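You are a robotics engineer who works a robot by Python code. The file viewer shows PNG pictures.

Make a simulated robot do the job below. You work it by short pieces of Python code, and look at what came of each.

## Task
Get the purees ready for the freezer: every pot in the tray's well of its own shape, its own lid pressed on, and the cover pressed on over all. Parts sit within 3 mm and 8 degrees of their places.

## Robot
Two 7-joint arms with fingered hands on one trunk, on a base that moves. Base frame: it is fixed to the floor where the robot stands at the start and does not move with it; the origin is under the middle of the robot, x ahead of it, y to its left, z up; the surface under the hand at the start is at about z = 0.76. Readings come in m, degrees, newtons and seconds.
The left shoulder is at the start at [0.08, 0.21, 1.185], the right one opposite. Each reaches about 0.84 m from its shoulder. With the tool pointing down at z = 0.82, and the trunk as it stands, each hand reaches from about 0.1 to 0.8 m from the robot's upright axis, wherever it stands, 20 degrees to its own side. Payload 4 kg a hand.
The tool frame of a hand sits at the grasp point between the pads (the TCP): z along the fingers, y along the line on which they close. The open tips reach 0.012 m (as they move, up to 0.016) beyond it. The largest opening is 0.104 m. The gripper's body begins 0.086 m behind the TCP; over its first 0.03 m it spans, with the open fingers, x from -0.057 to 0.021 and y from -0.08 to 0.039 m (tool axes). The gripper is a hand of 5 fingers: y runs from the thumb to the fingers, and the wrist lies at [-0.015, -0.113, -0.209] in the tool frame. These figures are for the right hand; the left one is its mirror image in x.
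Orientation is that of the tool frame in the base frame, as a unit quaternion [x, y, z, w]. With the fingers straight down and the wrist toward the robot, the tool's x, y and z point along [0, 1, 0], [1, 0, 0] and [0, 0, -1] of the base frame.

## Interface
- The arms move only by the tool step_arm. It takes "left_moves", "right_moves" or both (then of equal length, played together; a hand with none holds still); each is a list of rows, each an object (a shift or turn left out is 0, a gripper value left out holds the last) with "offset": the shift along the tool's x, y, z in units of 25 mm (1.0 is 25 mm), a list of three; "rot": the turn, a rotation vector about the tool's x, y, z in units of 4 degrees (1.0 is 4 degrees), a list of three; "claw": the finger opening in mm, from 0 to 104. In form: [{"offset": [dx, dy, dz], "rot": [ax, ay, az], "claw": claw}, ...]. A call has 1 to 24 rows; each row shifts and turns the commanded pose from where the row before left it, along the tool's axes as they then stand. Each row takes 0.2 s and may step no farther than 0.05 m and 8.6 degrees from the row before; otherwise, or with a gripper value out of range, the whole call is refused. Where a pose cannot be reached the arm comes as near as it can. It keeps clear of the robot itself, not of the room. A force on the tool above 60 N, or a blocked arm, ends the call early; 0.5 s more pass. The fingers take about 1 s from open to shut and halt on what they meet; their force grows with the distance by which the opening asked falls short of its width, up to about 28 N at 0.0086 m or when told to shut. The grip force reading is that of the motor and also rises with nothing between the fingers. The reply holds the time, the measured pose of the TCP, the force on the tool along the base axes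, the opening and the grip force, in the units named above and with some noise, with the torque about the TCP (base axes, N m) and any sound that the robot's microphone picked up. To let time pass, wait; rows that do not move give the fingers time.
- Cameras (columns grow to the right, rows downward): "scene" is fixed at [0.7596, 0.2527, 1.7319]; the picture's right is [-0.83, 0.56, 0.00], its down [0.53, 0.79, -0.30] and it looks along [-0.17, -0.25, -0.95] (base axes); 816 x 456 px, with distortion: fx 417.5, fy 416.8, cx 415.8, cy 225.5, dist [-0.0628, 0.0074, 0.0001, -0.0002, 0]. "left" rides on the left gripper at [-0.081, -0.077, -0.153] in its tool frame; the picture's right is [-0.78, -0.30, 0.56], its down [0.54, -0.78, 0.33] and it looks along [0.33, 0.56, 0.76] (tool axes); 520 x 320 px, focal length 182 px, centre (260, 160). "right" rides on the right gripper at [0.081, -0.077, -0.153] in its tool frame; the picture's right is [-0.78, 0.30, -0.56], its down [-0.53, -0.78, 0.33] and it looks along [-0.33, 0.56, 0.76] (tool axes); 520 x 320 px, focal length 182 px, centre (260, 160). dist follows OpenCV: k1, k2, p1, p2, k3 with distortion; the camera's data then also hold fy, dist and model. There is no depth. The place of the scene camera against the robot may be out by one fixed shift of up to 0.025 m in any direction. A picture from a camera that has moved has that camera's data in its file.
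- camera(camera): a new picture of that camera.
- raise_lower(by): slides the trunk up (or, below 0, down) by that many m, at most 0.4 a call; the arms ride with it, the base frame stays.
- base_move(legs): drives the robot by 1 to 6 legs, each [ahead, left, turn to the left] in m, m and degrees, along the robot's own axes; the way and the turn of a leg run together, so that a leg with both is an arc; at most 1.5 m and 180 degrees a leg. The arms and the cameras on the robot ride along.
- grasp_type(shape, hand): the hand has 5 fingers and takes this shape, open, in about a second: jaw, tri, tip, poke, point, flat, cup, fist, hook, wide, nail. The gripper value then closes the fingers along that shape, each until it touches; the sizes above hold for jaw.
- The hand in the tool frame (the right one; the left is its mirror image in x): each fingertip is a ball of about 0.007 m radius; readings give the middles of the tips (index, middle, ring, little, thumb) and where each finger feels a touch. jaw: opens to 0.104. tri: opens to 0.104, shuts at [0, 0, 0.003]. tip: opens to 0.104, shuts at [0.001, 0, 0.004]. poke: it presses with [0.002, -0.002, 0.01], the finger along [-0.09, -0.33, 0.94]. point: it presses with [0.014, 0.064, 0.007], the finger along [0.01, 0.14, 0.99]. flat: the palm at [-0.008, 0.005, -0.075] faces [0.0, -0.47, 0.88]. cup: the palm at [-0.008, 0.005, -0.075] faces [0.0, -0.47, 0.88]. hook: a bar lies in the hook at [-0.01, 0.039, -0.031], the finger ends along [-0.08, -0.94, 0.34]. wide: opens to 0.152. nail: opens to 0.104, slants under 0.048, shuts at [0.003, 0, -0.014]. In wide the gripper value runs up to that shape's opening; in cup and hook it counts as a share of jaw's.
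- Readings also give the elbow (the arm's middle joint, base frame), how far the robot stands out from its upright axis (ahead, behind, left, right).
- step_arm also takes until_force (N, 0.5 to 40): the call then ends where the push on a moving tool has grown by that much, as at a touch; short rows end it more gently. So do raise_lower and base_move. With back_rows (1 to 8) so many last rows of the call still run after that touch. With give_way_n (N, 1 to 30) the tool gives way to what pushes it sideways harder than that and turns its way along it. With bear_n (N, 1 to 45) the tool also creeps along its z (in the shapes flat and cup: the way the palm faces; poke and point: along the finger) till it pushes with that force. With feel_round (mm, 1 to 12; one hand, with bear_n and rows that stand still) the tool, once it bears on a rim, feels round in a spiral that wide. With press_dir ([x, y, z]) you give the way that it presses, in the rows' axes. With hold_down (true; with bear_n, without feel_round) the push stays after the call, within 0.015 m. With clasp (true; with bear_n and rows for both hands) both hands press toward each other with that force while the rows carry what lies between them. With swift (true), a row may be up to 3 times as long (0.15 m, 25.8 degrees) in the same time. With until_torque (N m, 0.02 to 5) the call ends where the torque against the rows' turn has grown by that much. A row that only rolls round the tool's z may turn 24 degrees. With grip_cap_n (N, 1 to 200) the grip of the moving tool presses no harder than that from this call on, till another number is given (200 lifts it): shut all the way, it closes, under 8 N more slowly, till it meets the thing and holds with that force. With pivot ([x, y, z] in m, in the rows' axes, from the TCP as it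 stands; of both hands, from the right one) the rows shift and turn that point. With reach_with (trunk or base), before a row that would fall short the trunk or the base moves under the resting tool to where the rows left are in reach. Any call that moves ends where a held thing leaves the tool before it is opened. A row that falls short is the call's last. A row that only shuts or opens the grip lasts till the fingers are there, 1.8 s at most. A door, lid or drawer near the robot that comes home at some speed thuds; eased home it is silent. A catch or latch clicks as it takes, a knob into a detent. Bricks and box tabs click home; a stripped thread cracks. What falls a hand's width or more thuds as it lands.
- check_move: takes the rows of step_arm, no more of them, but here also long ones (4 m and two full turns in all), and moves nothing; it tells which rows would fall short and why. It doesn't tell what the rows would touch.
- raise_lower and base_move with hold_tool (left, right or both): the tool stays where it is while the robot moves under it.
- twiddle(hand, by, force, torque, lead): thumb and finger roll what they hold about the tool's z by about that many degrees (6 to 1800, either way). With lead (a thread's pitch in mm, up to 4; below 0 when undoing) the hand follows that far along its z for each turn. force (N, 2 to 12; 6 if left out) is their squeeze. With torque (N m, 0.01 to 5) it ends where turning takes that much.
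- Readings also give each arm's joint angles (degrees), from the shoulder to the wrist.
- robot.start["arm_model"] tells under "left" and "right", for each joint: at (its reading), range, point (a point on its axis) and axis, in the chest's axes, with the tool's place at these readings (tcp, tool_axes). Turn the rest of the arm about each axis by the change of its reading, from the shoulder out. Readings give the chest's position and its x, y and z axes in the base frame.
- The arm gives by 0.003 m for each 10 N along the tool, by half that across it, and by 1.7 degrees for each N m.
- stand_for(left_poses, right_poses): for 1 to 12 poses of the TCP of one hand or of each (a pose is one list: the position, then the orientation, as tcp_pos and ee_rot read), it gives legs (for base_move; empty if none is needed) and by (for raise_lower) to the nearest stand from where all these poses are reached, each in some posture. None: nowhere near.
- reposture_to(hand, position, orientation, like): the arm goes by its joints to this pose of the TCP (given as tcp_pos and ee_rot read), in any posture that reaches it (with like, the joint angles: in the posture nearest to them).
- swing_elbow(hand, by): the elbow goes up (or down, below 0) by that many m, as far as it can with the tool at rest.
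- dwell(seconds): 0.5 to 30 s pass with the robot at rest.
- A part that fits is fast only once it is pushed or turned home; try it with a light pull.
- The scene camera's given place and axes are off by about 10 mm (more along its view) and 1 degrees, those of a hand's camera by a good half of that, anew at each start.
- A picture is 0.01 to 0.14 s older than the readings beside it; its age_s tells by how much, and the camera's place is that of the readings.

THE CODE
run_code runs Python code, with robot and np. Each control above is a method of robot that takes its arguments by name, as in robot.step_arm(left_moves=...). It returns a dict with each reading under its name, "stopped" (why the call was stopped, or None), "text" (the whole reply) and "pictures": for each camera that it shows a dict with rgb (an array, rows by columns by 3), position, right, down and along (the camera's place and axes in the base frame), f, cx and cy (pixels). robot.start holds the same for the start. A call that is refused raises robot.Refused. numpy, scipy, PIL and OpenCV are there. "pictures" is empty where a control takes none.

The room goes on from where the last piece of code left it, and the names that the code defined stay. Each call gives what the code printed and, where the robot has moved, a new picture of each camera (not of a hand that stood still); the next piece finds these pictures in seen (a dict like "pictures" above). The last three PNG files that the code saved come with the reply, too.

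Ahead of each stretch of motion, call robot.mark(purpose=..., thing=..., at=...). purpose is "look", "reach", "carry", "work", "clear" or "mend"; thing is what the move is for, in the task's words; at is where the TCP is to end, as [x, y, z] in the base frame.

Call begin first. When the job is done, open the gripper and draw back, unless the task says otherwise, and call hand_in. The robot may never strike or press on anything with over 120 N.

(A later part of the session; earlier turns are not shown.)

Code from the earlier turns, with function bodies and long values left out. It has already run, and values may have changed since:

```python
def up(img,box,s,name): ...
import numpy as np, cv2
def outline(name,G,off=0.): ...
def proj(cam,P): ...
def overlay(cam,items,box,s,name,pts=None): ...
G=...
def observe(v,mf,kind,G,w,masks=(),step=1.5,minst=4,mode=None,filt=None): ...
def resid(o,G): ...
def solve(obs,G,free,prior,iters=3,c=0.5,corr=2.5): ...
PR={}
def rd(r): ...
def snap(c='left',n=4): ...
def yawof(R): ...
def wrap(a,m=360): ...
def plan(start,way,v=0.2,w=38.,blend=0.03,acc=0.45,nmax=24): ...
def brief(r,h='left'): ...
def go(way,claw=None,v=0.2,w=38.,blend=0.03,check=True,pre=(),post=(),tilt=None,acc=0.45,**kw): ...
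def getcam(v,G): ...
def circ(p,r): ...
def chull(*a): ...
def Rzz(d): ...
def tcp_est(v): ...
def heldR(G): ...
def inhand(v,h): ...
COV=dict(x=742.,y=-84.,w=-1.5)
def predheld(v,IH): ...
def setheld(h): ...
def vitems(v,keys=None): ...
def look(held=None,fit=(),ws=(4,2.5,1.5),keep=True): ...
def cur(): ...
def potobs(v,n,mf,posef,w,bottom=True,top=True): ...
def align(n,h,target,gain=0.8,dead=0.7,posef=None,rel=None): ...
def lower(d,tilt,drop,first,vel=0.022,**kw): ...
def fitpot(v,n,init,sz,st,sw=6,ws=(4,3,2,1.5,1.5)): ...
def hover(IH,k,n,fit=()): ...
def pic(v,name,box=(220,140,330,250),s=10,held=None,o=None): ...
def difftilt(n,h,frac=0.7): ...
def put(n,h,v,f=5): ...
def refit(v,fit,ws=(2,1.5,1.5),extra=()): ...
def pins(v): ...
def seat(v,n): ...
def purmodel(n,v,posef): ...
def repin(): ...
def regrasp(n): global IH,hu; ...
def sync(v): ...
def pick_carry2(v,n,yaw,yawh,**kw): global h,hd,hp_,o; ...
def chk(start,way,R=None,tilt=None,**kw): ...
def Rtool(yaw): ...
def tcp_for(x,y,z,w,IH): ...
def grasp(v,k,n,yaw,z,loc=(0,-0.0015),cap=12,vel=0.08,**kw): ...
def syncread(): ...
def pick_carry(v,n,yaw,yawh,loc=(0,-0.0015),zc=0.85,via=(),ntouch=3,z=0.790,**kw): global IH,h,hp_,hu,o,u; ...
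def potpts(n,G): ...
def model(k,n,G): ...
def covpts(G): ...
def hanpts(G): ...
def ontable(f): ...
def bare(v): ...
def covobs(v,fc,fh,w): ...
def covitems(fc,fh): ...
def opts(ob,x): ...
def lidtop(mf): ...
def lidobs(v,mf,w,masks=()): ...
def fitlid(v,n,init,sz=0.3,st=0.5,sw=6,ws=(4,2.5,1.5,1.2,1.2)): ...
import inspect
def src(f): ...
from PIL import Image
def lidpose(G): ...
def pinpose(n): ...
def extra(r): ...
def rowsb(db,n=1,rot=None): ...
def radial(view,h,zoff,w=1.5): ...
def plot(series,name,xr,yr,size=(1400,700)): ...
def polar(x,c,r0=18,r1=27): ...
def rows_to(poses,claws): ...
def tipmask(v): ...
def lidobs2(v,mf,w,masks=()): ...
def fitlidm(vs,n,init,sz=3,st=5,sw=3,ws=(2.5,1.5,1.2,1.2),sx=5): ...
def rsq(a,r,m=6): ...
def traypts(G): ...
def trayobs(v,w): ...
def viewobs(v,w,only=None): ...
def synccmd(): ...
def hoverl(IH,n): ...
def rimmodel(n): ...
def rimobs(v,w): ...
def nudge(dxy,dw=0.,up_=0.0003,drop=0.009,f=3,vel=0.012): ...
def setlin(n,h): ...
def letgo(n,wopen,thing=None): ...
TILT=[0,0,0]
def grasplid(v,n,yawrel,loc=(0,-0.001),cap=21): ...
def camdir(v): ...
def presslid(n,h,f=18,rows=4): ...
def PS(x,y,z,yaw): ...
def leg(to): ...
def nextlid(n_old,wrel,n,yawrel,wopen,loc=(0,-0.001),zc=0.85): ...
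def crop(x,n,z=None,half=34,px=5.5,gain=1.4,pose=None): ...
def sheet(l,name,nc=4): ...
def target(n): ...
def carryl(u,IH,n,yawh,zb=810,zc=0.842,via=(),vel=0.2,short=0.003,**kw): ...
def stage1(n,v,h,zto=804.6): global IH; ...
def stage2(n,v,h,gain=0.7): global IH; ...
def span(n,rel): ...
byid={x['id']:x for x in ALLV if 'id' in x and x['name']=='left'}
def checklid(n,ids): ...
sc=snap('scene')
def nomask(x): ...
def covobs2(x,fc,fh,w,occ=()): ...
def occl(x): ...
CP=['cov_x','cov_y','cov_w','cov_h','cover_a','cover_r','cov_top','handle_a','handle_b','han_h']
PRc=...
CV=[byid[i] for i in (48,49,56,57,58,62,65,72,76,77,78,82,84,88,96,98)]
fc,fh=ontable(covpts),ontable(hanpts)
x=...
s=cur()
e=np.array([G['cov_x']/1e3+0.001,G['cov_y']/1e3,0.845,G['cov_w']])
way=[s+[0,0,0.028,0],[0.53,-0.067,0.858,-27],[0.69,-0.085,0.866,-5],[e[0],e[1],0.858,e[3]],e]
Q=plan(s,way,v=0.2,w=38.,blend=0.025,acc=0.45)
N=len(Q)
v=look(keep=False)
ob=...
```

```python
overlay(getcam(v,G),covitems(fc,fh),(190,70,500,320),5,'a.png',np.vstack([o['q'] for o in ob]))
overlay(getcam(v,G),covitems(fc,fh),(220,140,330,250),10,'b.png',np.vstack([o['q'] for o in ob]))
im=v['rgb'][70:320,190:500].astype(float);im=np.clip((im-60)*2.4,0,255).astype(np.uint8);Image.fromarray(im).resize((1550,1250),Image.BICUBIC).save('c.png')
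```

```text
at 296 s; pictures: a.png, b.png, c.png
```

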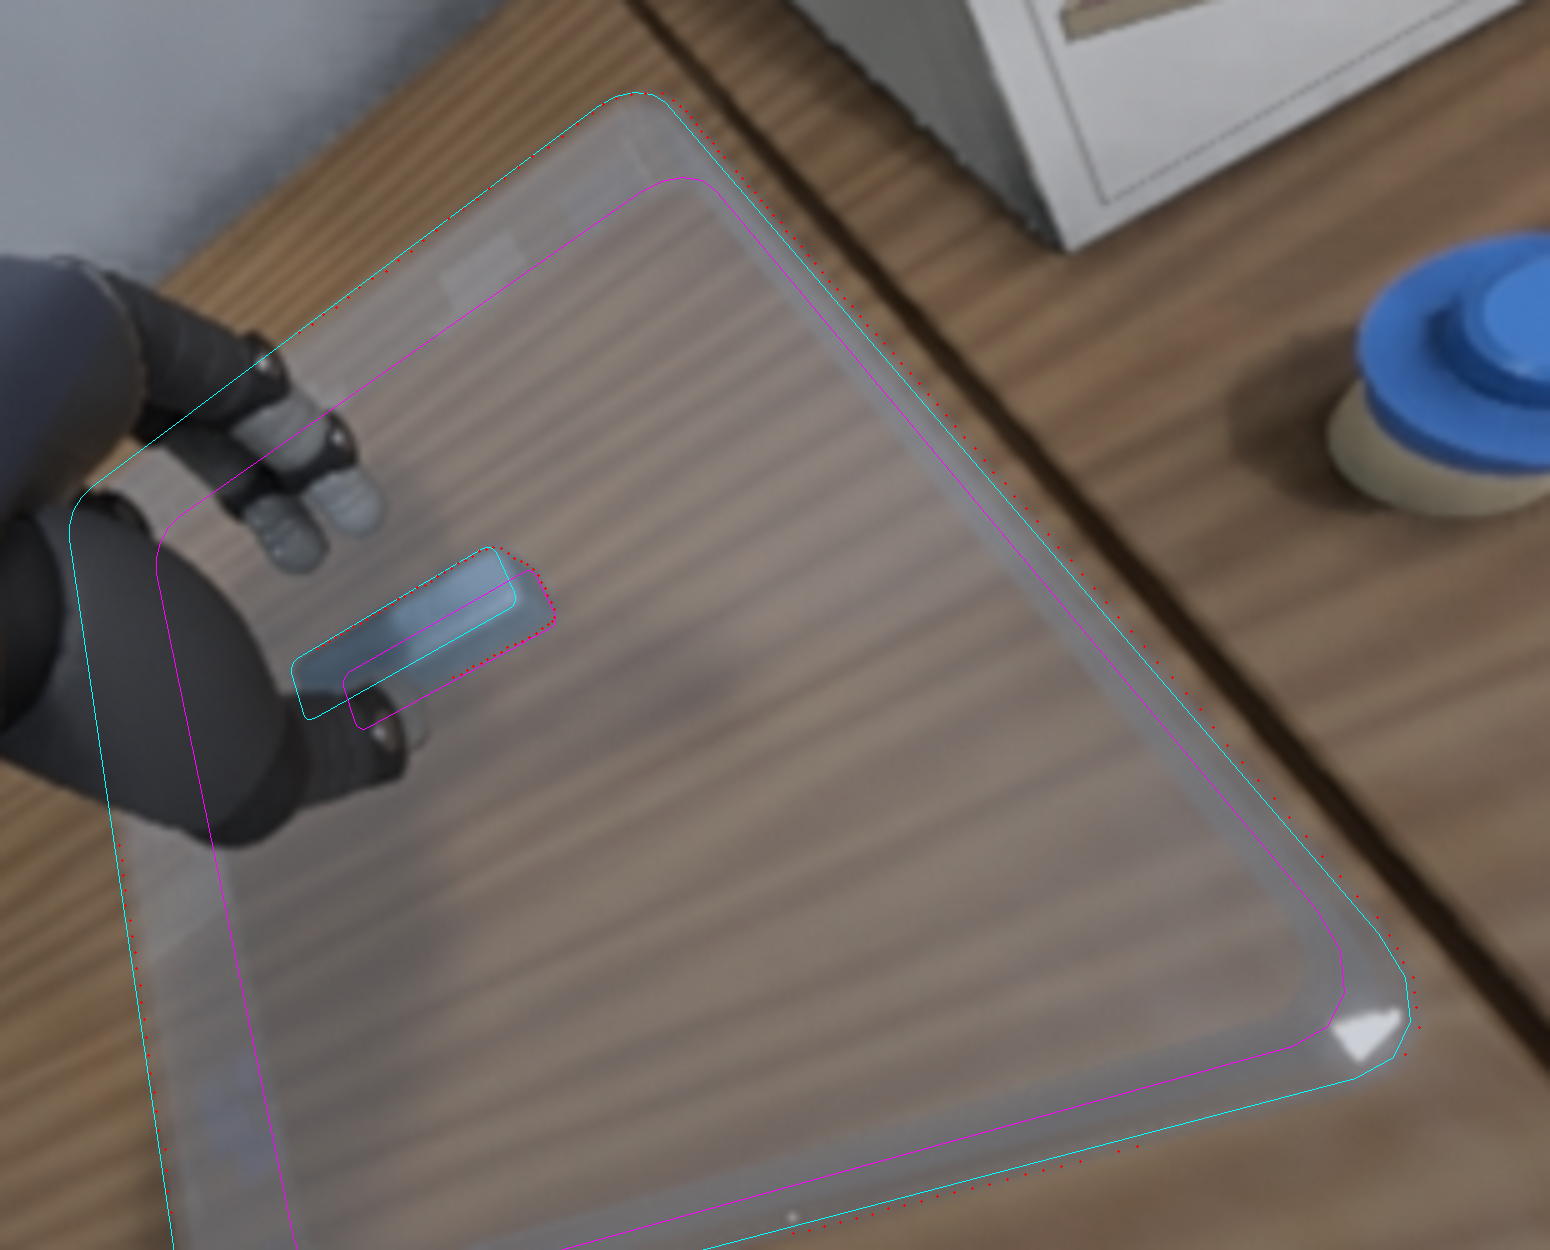

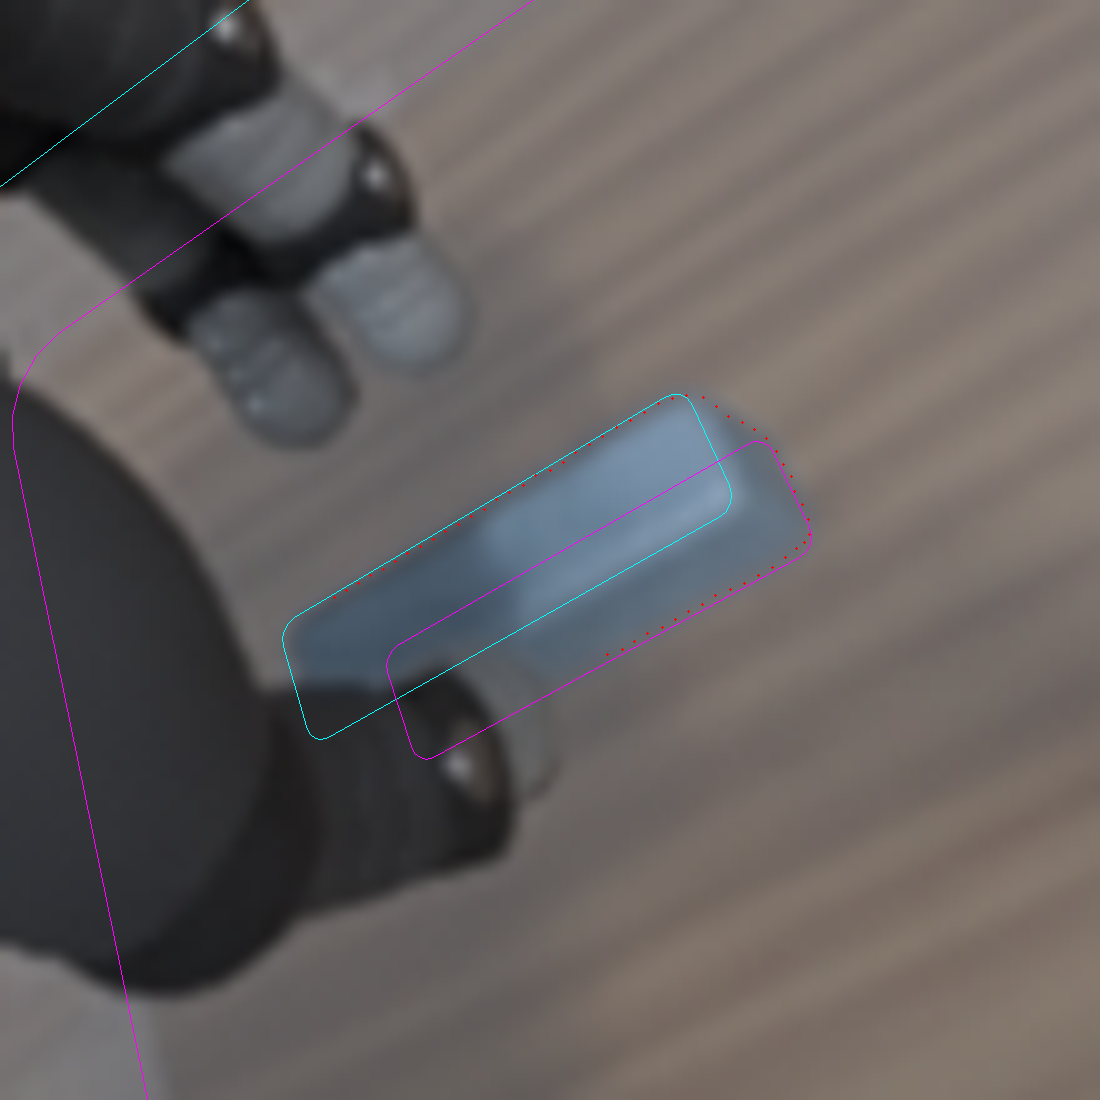

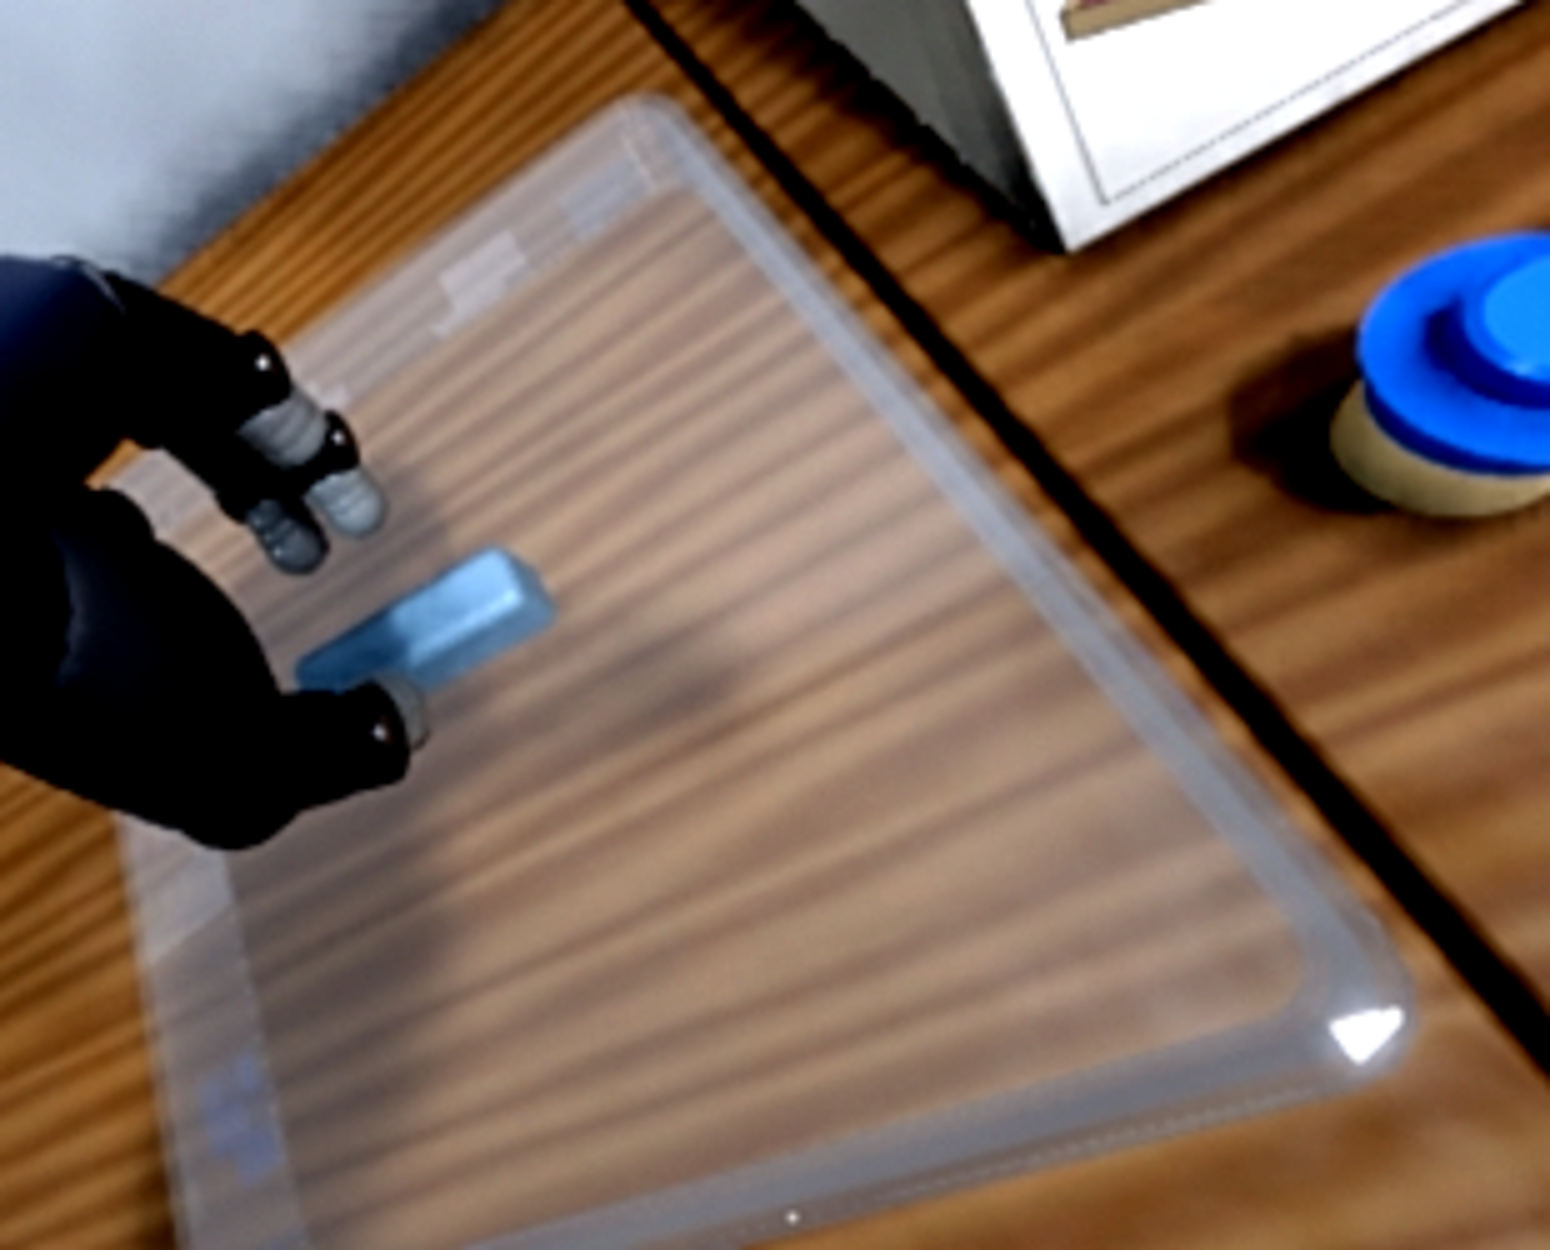

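```python
pe,Re=tcp_est(v);tgt=np.array([G['cov_x']+1.0,G['cov_y']-0.2])/1e3
d=np.r_[(tgt-pe[:2])*0.8,0,wrap(G['cov_w']-yawof(Re))];print(d)
dz=lower(d,TILT,pe[2]-0.811,0.008,vel=0.025,until_force=2.5)
r=rd(robot.step_arm(left_moves=[{'offset':[0,0,-0.0006/0.025],'claw':0},{'claw':0},{'claw':0}],grip_cap_n=26));brief(r)
COV['on']=False
uc=look(keep=False)
ob=covobs2(uc,fc,fh,3)
overlay(getcam(uc,G),covitems(fc,fh),(190,60,520,320),4,'a.png',np.vstack([o['q'] for o in ob]))
up(uc['rgb'],(220,140,330,250),10,'b.png')
```

```text
[-0.0013236  -0.00037946  0.         -0.01695089]
t 297.6 tcp [742.8 -90.6 817.3] yaw -1.1 tilt [-0.08 -0.08] F [1.1, 0.7, 1.1] T [0.01, 0.04, 0.03] w 0.0286 gf 0.1 stopped stopped in row 8 (left hand): the force on the tool changed by as much as was asked; the commanded pose now lies on the row's line, as far along as the tool got
  tips [[-8.1, 22.1, 4.0], [8.9, 22.2, 4.5], [-0.1, -22.2, 3.3]] q [0.3, 53.9, -18.6, 40.5, -9.5, -64.1, 43.4] elbow [0.3998, 0.124, 0.9941] chest z 1.1863
  > left joints allow a turn about the tool's z of: [70.0, -30.0]
  > stopped in row 8 (left hand): the force on the tool changed by as much as was asked; the commanded pose now lies on the row's line, as far along as the tool got
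t 300.2 tcp [744.5 -89.8 819.5] yaw -1.1 tilt [-0.24 -0.08] F [-0.8, -0.3, -0.5] T [0.01, -0.03, 0.03] w 0.009 gf 25.9 stopped None
  tips [[-9.1, 10.8, 4.4], [8.3, 11.5, 2.3], [-0.3, -12.7, 2.6]] q [0.5, 53.7, -18.6, 41.0, -9.5, -64.3, 43.2] elbow [0.4028, 0.122, 0.9936] chest z 1.1863
  > left_mean force: [0.13, -0.02, -0.18]
  > left_touch: [[-0.009, 0.0067, 0.0044], [0.0081, 0.0083, 0.0036], -, -, [-0.0004, -0.008, 0.0025]]
  > left joints allow a turn about the tool's z of: [70.0, -30.0]
view 103 [-0.23 -1.12 -0.11  0.    0.    0.  ] sd [0.8 0.8 0.8] tcp_est [743.7 -89.5 819. ]
  res {}
at 300 s; pictures: scene, left, a.png, b.png
```

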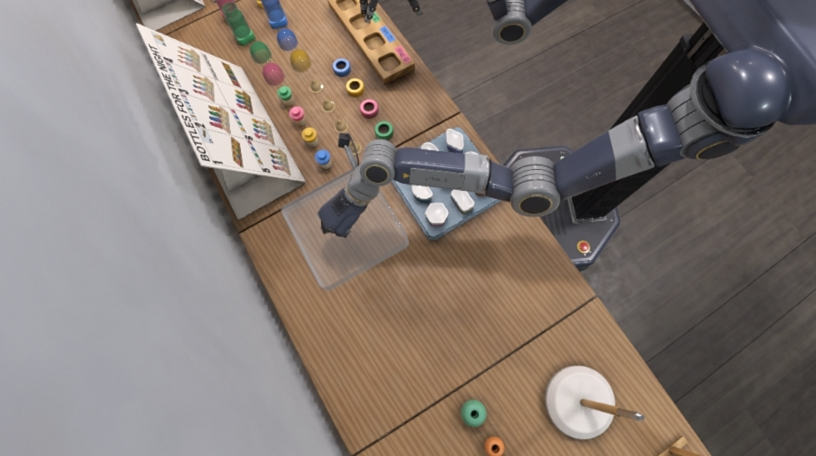

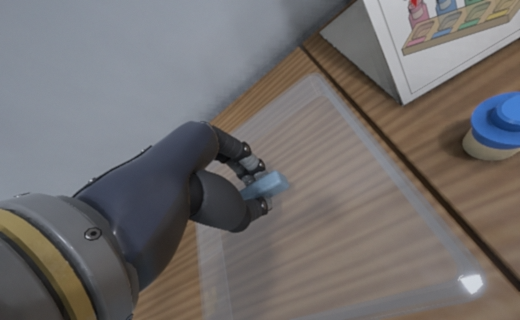

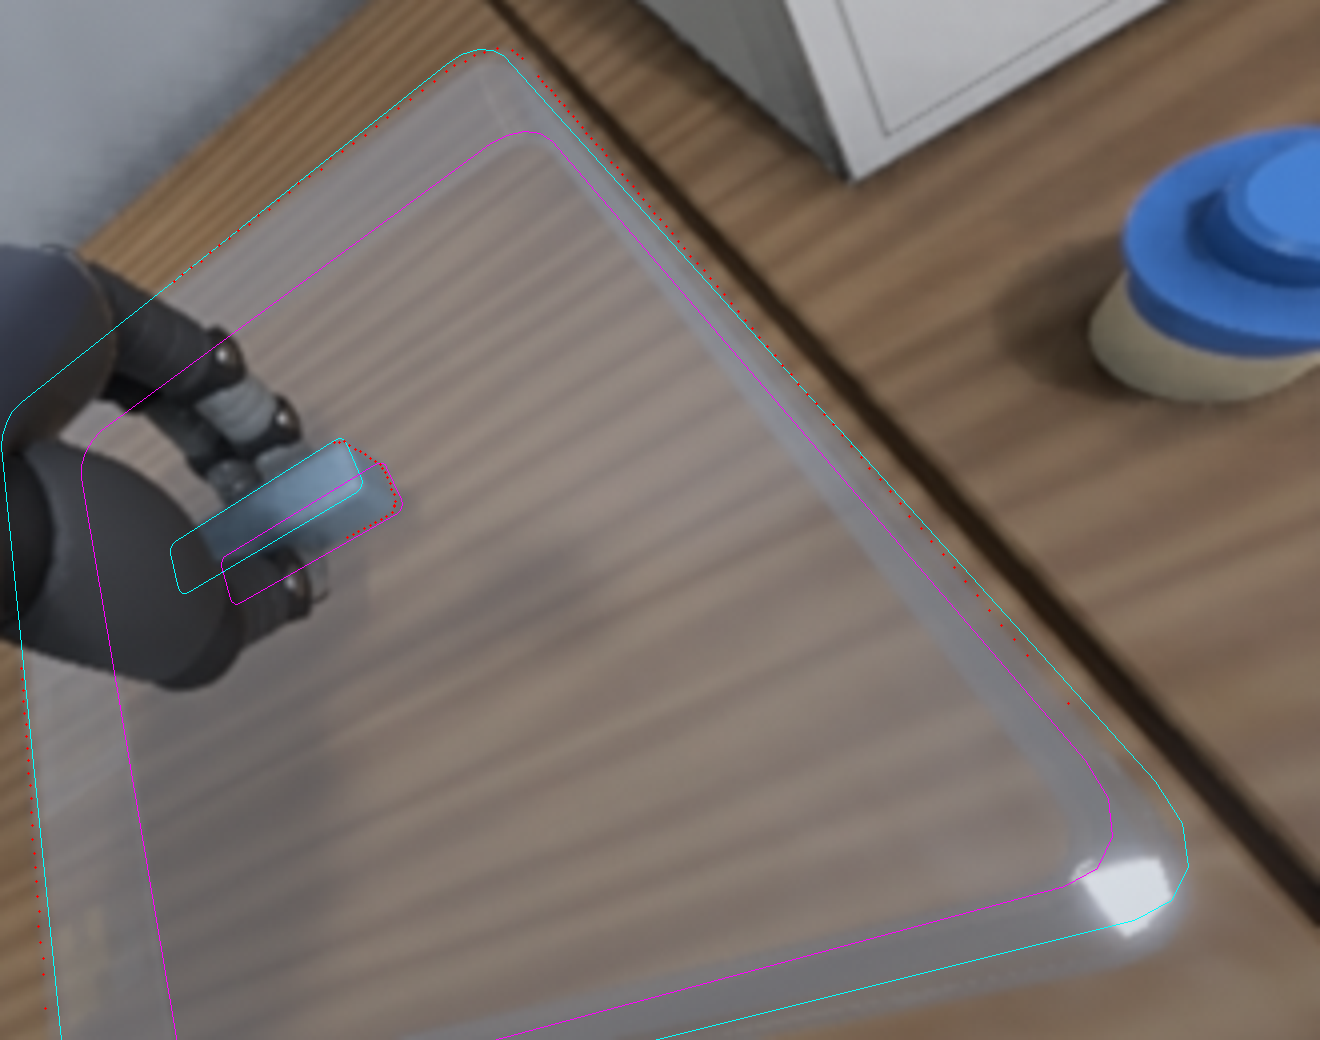

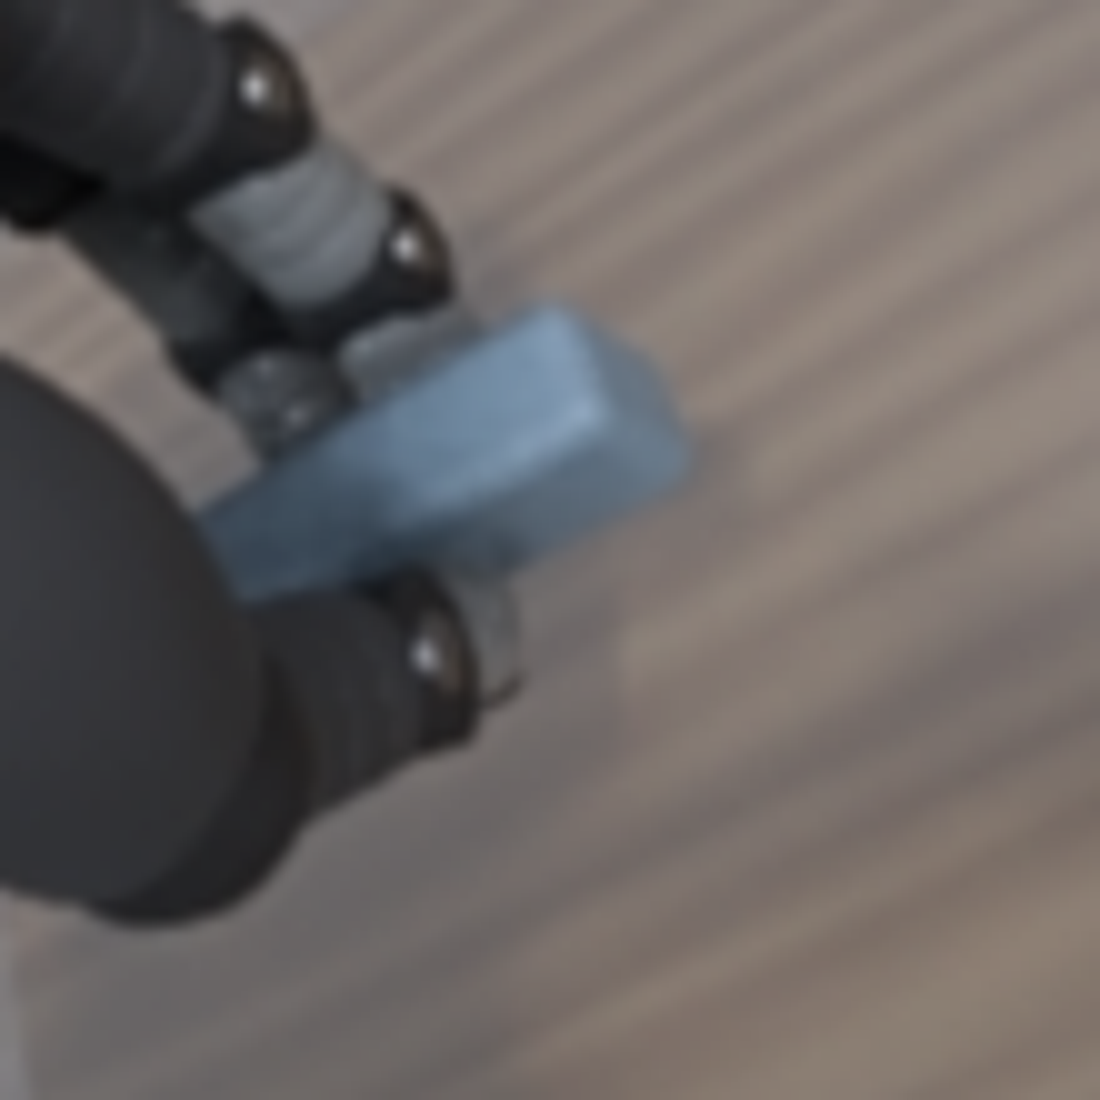

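```python
G['cov_in']=113.5;G['bias_left_cin']=0.
def inpts(G):
    o=outline('cover',G,G['cov_in']-G['cover_a']);return np.c_[o,np.zeros(len(o))]*1e-3
def inobs(x,f,w,occ=(),mode=np.array([-1.,0,1.]),minst=1.2):
    vv=bare(x);vv['mask']=list(vv['mask'])+list(occ)
    o=observe(vv,f,'cin',G,w,mode=mode,minst=minst,step=3)
    if o:o['sig']=0.6;o['key']=('cin',x.get('id'))
    return [o] if o else []
fi=ontable(inpts);PRc['cov_top']=(0.3,0.5);PRc['cov_in']=(113.5,2);CP2=CP+['cov_in']+[f'v102_{i}' for i in range(6)]
for i in range(6):PRc[f'v102_{i}']=PR[f'v102_{i}']
G['cov_top']=0.5;G['cov_h']=43.5
for w in(3,2,1.5):
    ob=sum([covobs2(x,fc,fh,w,occl(x)) for x in CV+[v]],[])+covobs2(sc,fc,fh,w)+inobs(v,fi,w);s=solve(ob,G,CP2,PRc,c=0.6)
print({k:(round(float(G[k]),2),round(s[k],2)) for k in CP2})
print([(o['key'],len(o['q']),round(float(np.median(resid(o,G))),2),round(float(np.median(np.abs(resid(o,G)))),2)) for o in ob[-6:]])
def heldc(f):
    def g(G):return f(G)@heldR(G).T+np.array([G['h_x'],G['h_y'],G['h_z']])*1e-3
    return g
hc,hh_,hi=heldc(covpts),heldc(hanpts),heldc(inpts)
def fitcov(x,init,sz=0.3,st=0.1,sw=3,ws=(6,4,2.5,1.5,1.5),inner=True,occ=()):
    setheld(init);pr={'h_x':(init[0],4),'h_y':(init[1],4),'h_z':(init[2],sz),'h_w':(init[3],sw),'h_a':(init[4],st),'h_b':(init[5],st)}
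    for w in ws:
        ob=covobs2(x,hc,hh_,w,occ)+(inobs(x,hi,min(w,2.5),occ) if inner and w<3 else []);s=solve(ob,G,list(pr),pr,c=max(0.5,w/3))
    out=np.array([G['h_'+c] for c in 'xyzwab']);print('cover',np.round(out,2),np.round(list(s.values()),2),[(o['key'][0],len(o['q']),round(float(np.median(resid(o,G))),2),round(float(np.median(np.abs(resid(o,G)))),2)) for o in ob]);return out,ob
def covpic(x,ob,name,box=(190,60,520,320),s=4,more=()):
    overlay(getcam(x,G),covitems(hc,hh_)[:1]+covitems(hc,hh_)[2:]+[(hi(G),(255,255,0))]+list(more),box,s,name,np.vstack([o['q'] for o in ob]))
h102,ob=fitcov(v,[G['cov_x'],G['cov_y'],G['zt'],G['cov_w'],0,0],ws=(2,1.5));covpic(v,ob,'b.png')
hcu,ob=fitcov(uc,[G['cov_x'],G['cov_y'],G['zt'],-3.0,0,0]);covpic(uc,ob,'a.png')
```

```text
{'cov_x': (743.39, 0.14), 'cov_y': (-90.69, 0.11), 'cov_w': (-1.44, 0.07), 'cov_h': (43.79, 0.23), 'cover_a': (116.78, 0.14), 'cover_r': (17.18, 0.48), 'cov_top': (1.49, 0.24), 'handle_a': (7.2, 0.18), 'handle_b': (28.8, 0.13), 'han_h': (23.04, 0.3), 'cov_in': (112.13, 0.22), 'v102_0': (-0.31, 0.36), 'v102_1': (-0.3, 0.3), 'v102_2': (0.02, 0.39), 'v102_3': (-0.04, 0.07), 'v102_4': (-0.04, 0.07), 'v102_5': (-0.03, 0.07)}
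[(('cov', 98), 21, -0.05, 0.16), (('han', 102), 56, 0.18, 0.28), (('cov', 102), 167, -0.0, 0.14), (('han', None), 43, -0.24, 0.37), (('cov', None), 125, 0.13, 0.21), (('cin', 102), 154, -0.03, 0.17)]
cover [743.44 -90.74 761.14  -1.5    0.     0.01] [0.11 0.11 0.2  0.08 0.09 0.09] [('han', 56, 0.19, 0.24), ('cov', 166, 0.01, 0.13), ('cin', 153, -0.02, 0.17)]
cover [742.81 -90.29 761.61  -2.91   0.06   0.06] [0.13 0.1  0.19 0.08 0.09 0.09] [('han', 23, 0.74, 0.75), ('cov', 163, -0.03, 0.12), ('cin', 165, -0.14, 0.17)]
at 300 s; pictures: b.png, a.png
```

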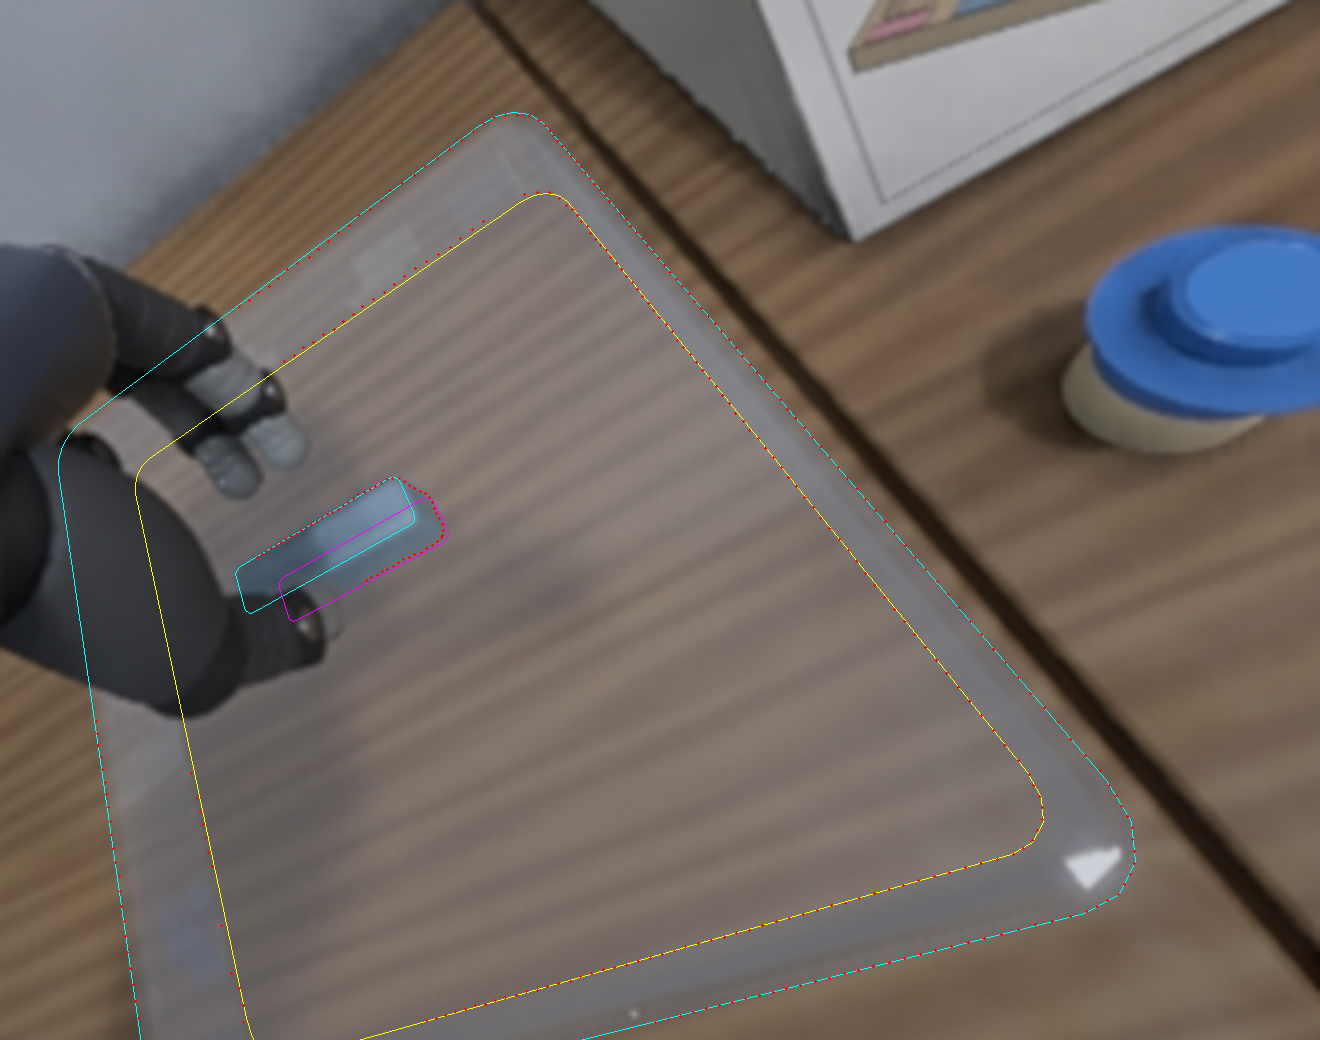

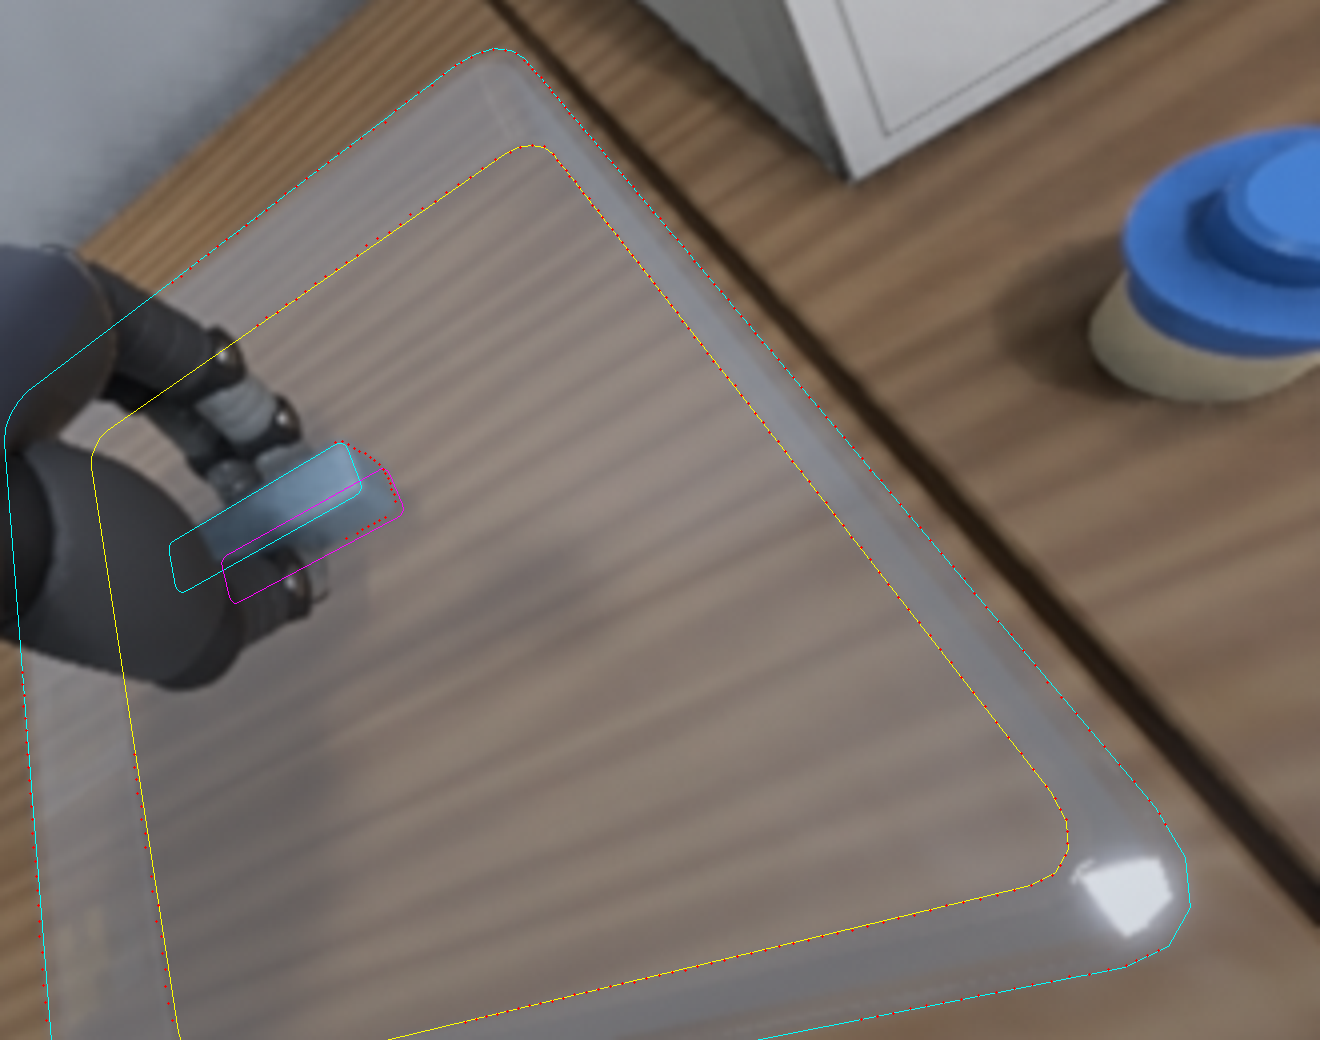

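```python
IHc=inhand(uc,hcu);print(IHc)
def traypose(): return np.r_[np.array([G['tx'],G['ty']])+Rzz(G['tyaw'])[:2,:2]@[G['tr_u'],G['tr_v']],G['tyaw']]
sync(uc);tx_,ty_,tw_=traypose();e=tcp_for(tx_+2,ty_,815,tw_,IHc);s=cur();print(s,e)
robot.mark(purpose='carry',thing='cover',at=[float(e[0])-0.002,float(e[1]),0.828])
way=[s+[0,0,0.062,0],[0.52,e[1]-0.005,e[2]+0.008,e[3]],e]
r=go(way,v=0.15,blend=0.015,tilt=TILT,acc=0.35)
def lookc():
    x=look(keep=False);hp=predheld(x,IHc);print('pred',np.round(hp,2));return x,hp
vc,hp=lookc()
hcv,ob=fitcov(vc,hp,sz=1,st=2,sw=2,inner=False);print('tray',traypose())
covpic(vc,ob,'a.png',more=vitems(vc));up(vc['rgb'],(190,60,520,320),4,'b.png')
```

```text
{'p': array([-0.0007807 , -0.00102711,  0.05739496]), 'w': np.float64(-1.7261919161382349)}
[ 0.74371125 -0.08947341  0.81900617 -1.18276296] [ 0.4734118  -0.05844134  0.87239496 -0.51759311]
t 303.8 tcp [472.5 -59.1 871.8] yaw -0.1 tilt [0.08 0.08] F [0.6, -0.2, -1.5] T [0.02, 0.01, 0.01] w 0.0079 gf 26.3 stopped None
  tips [[-9.7, 11.8, 3.3], [5.9, 11.1, 3.3], [-1.5, -13.7, 3.0]] q [-8.5, 20.3, -26.2, 105.8, -24.2, -104.2, 52.1] elbow [0.2658, 0.1795, 0.8954] chest z 1.1873
  > left_touch: [[-0.0092, 0.0071, 0.0035], [0.0054, 0.0071, 0.0033], -, -, [-0.0018, -0.0086, 0.0034]]
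  > left joints allow a turn about the tool's z of: [250.0, -20.0]
  reading-cmd [-0.9 -0.7 -0.6] rows 13
view 104 [ 0.74 -0.19 -0.12 -0.03  0.04 -0.09] sd [0.32 0.29 0.22] tcp_est [472.  -59.8 871.4]
  res {'lin_half': (22, 0.11), 'lin_pent': (23, 0.13), 'lin_tri': (66, 0.35), 'lin_oval': (61, 0.23), 'lin_dia': (130, 0.19), 'lin_sq': (57, 0.07), 'lin_circ': (71, 0.25)}
pred [470.92 -60.46 814.    -1.79   0.     0.  ]
cover [471.25 -62.28 814.48   0.24  -0.42   0.94] [0.16 0.13 0.27 0.11 0.3  0.34] [('han', 19, 0.66, 0.66), ('cov', 173, -0.02, 0.13)]
tray [470.37768464 -59.21272905  -2.24378502]
at 304 s; pictures: scene, left, a.png, b.png
```

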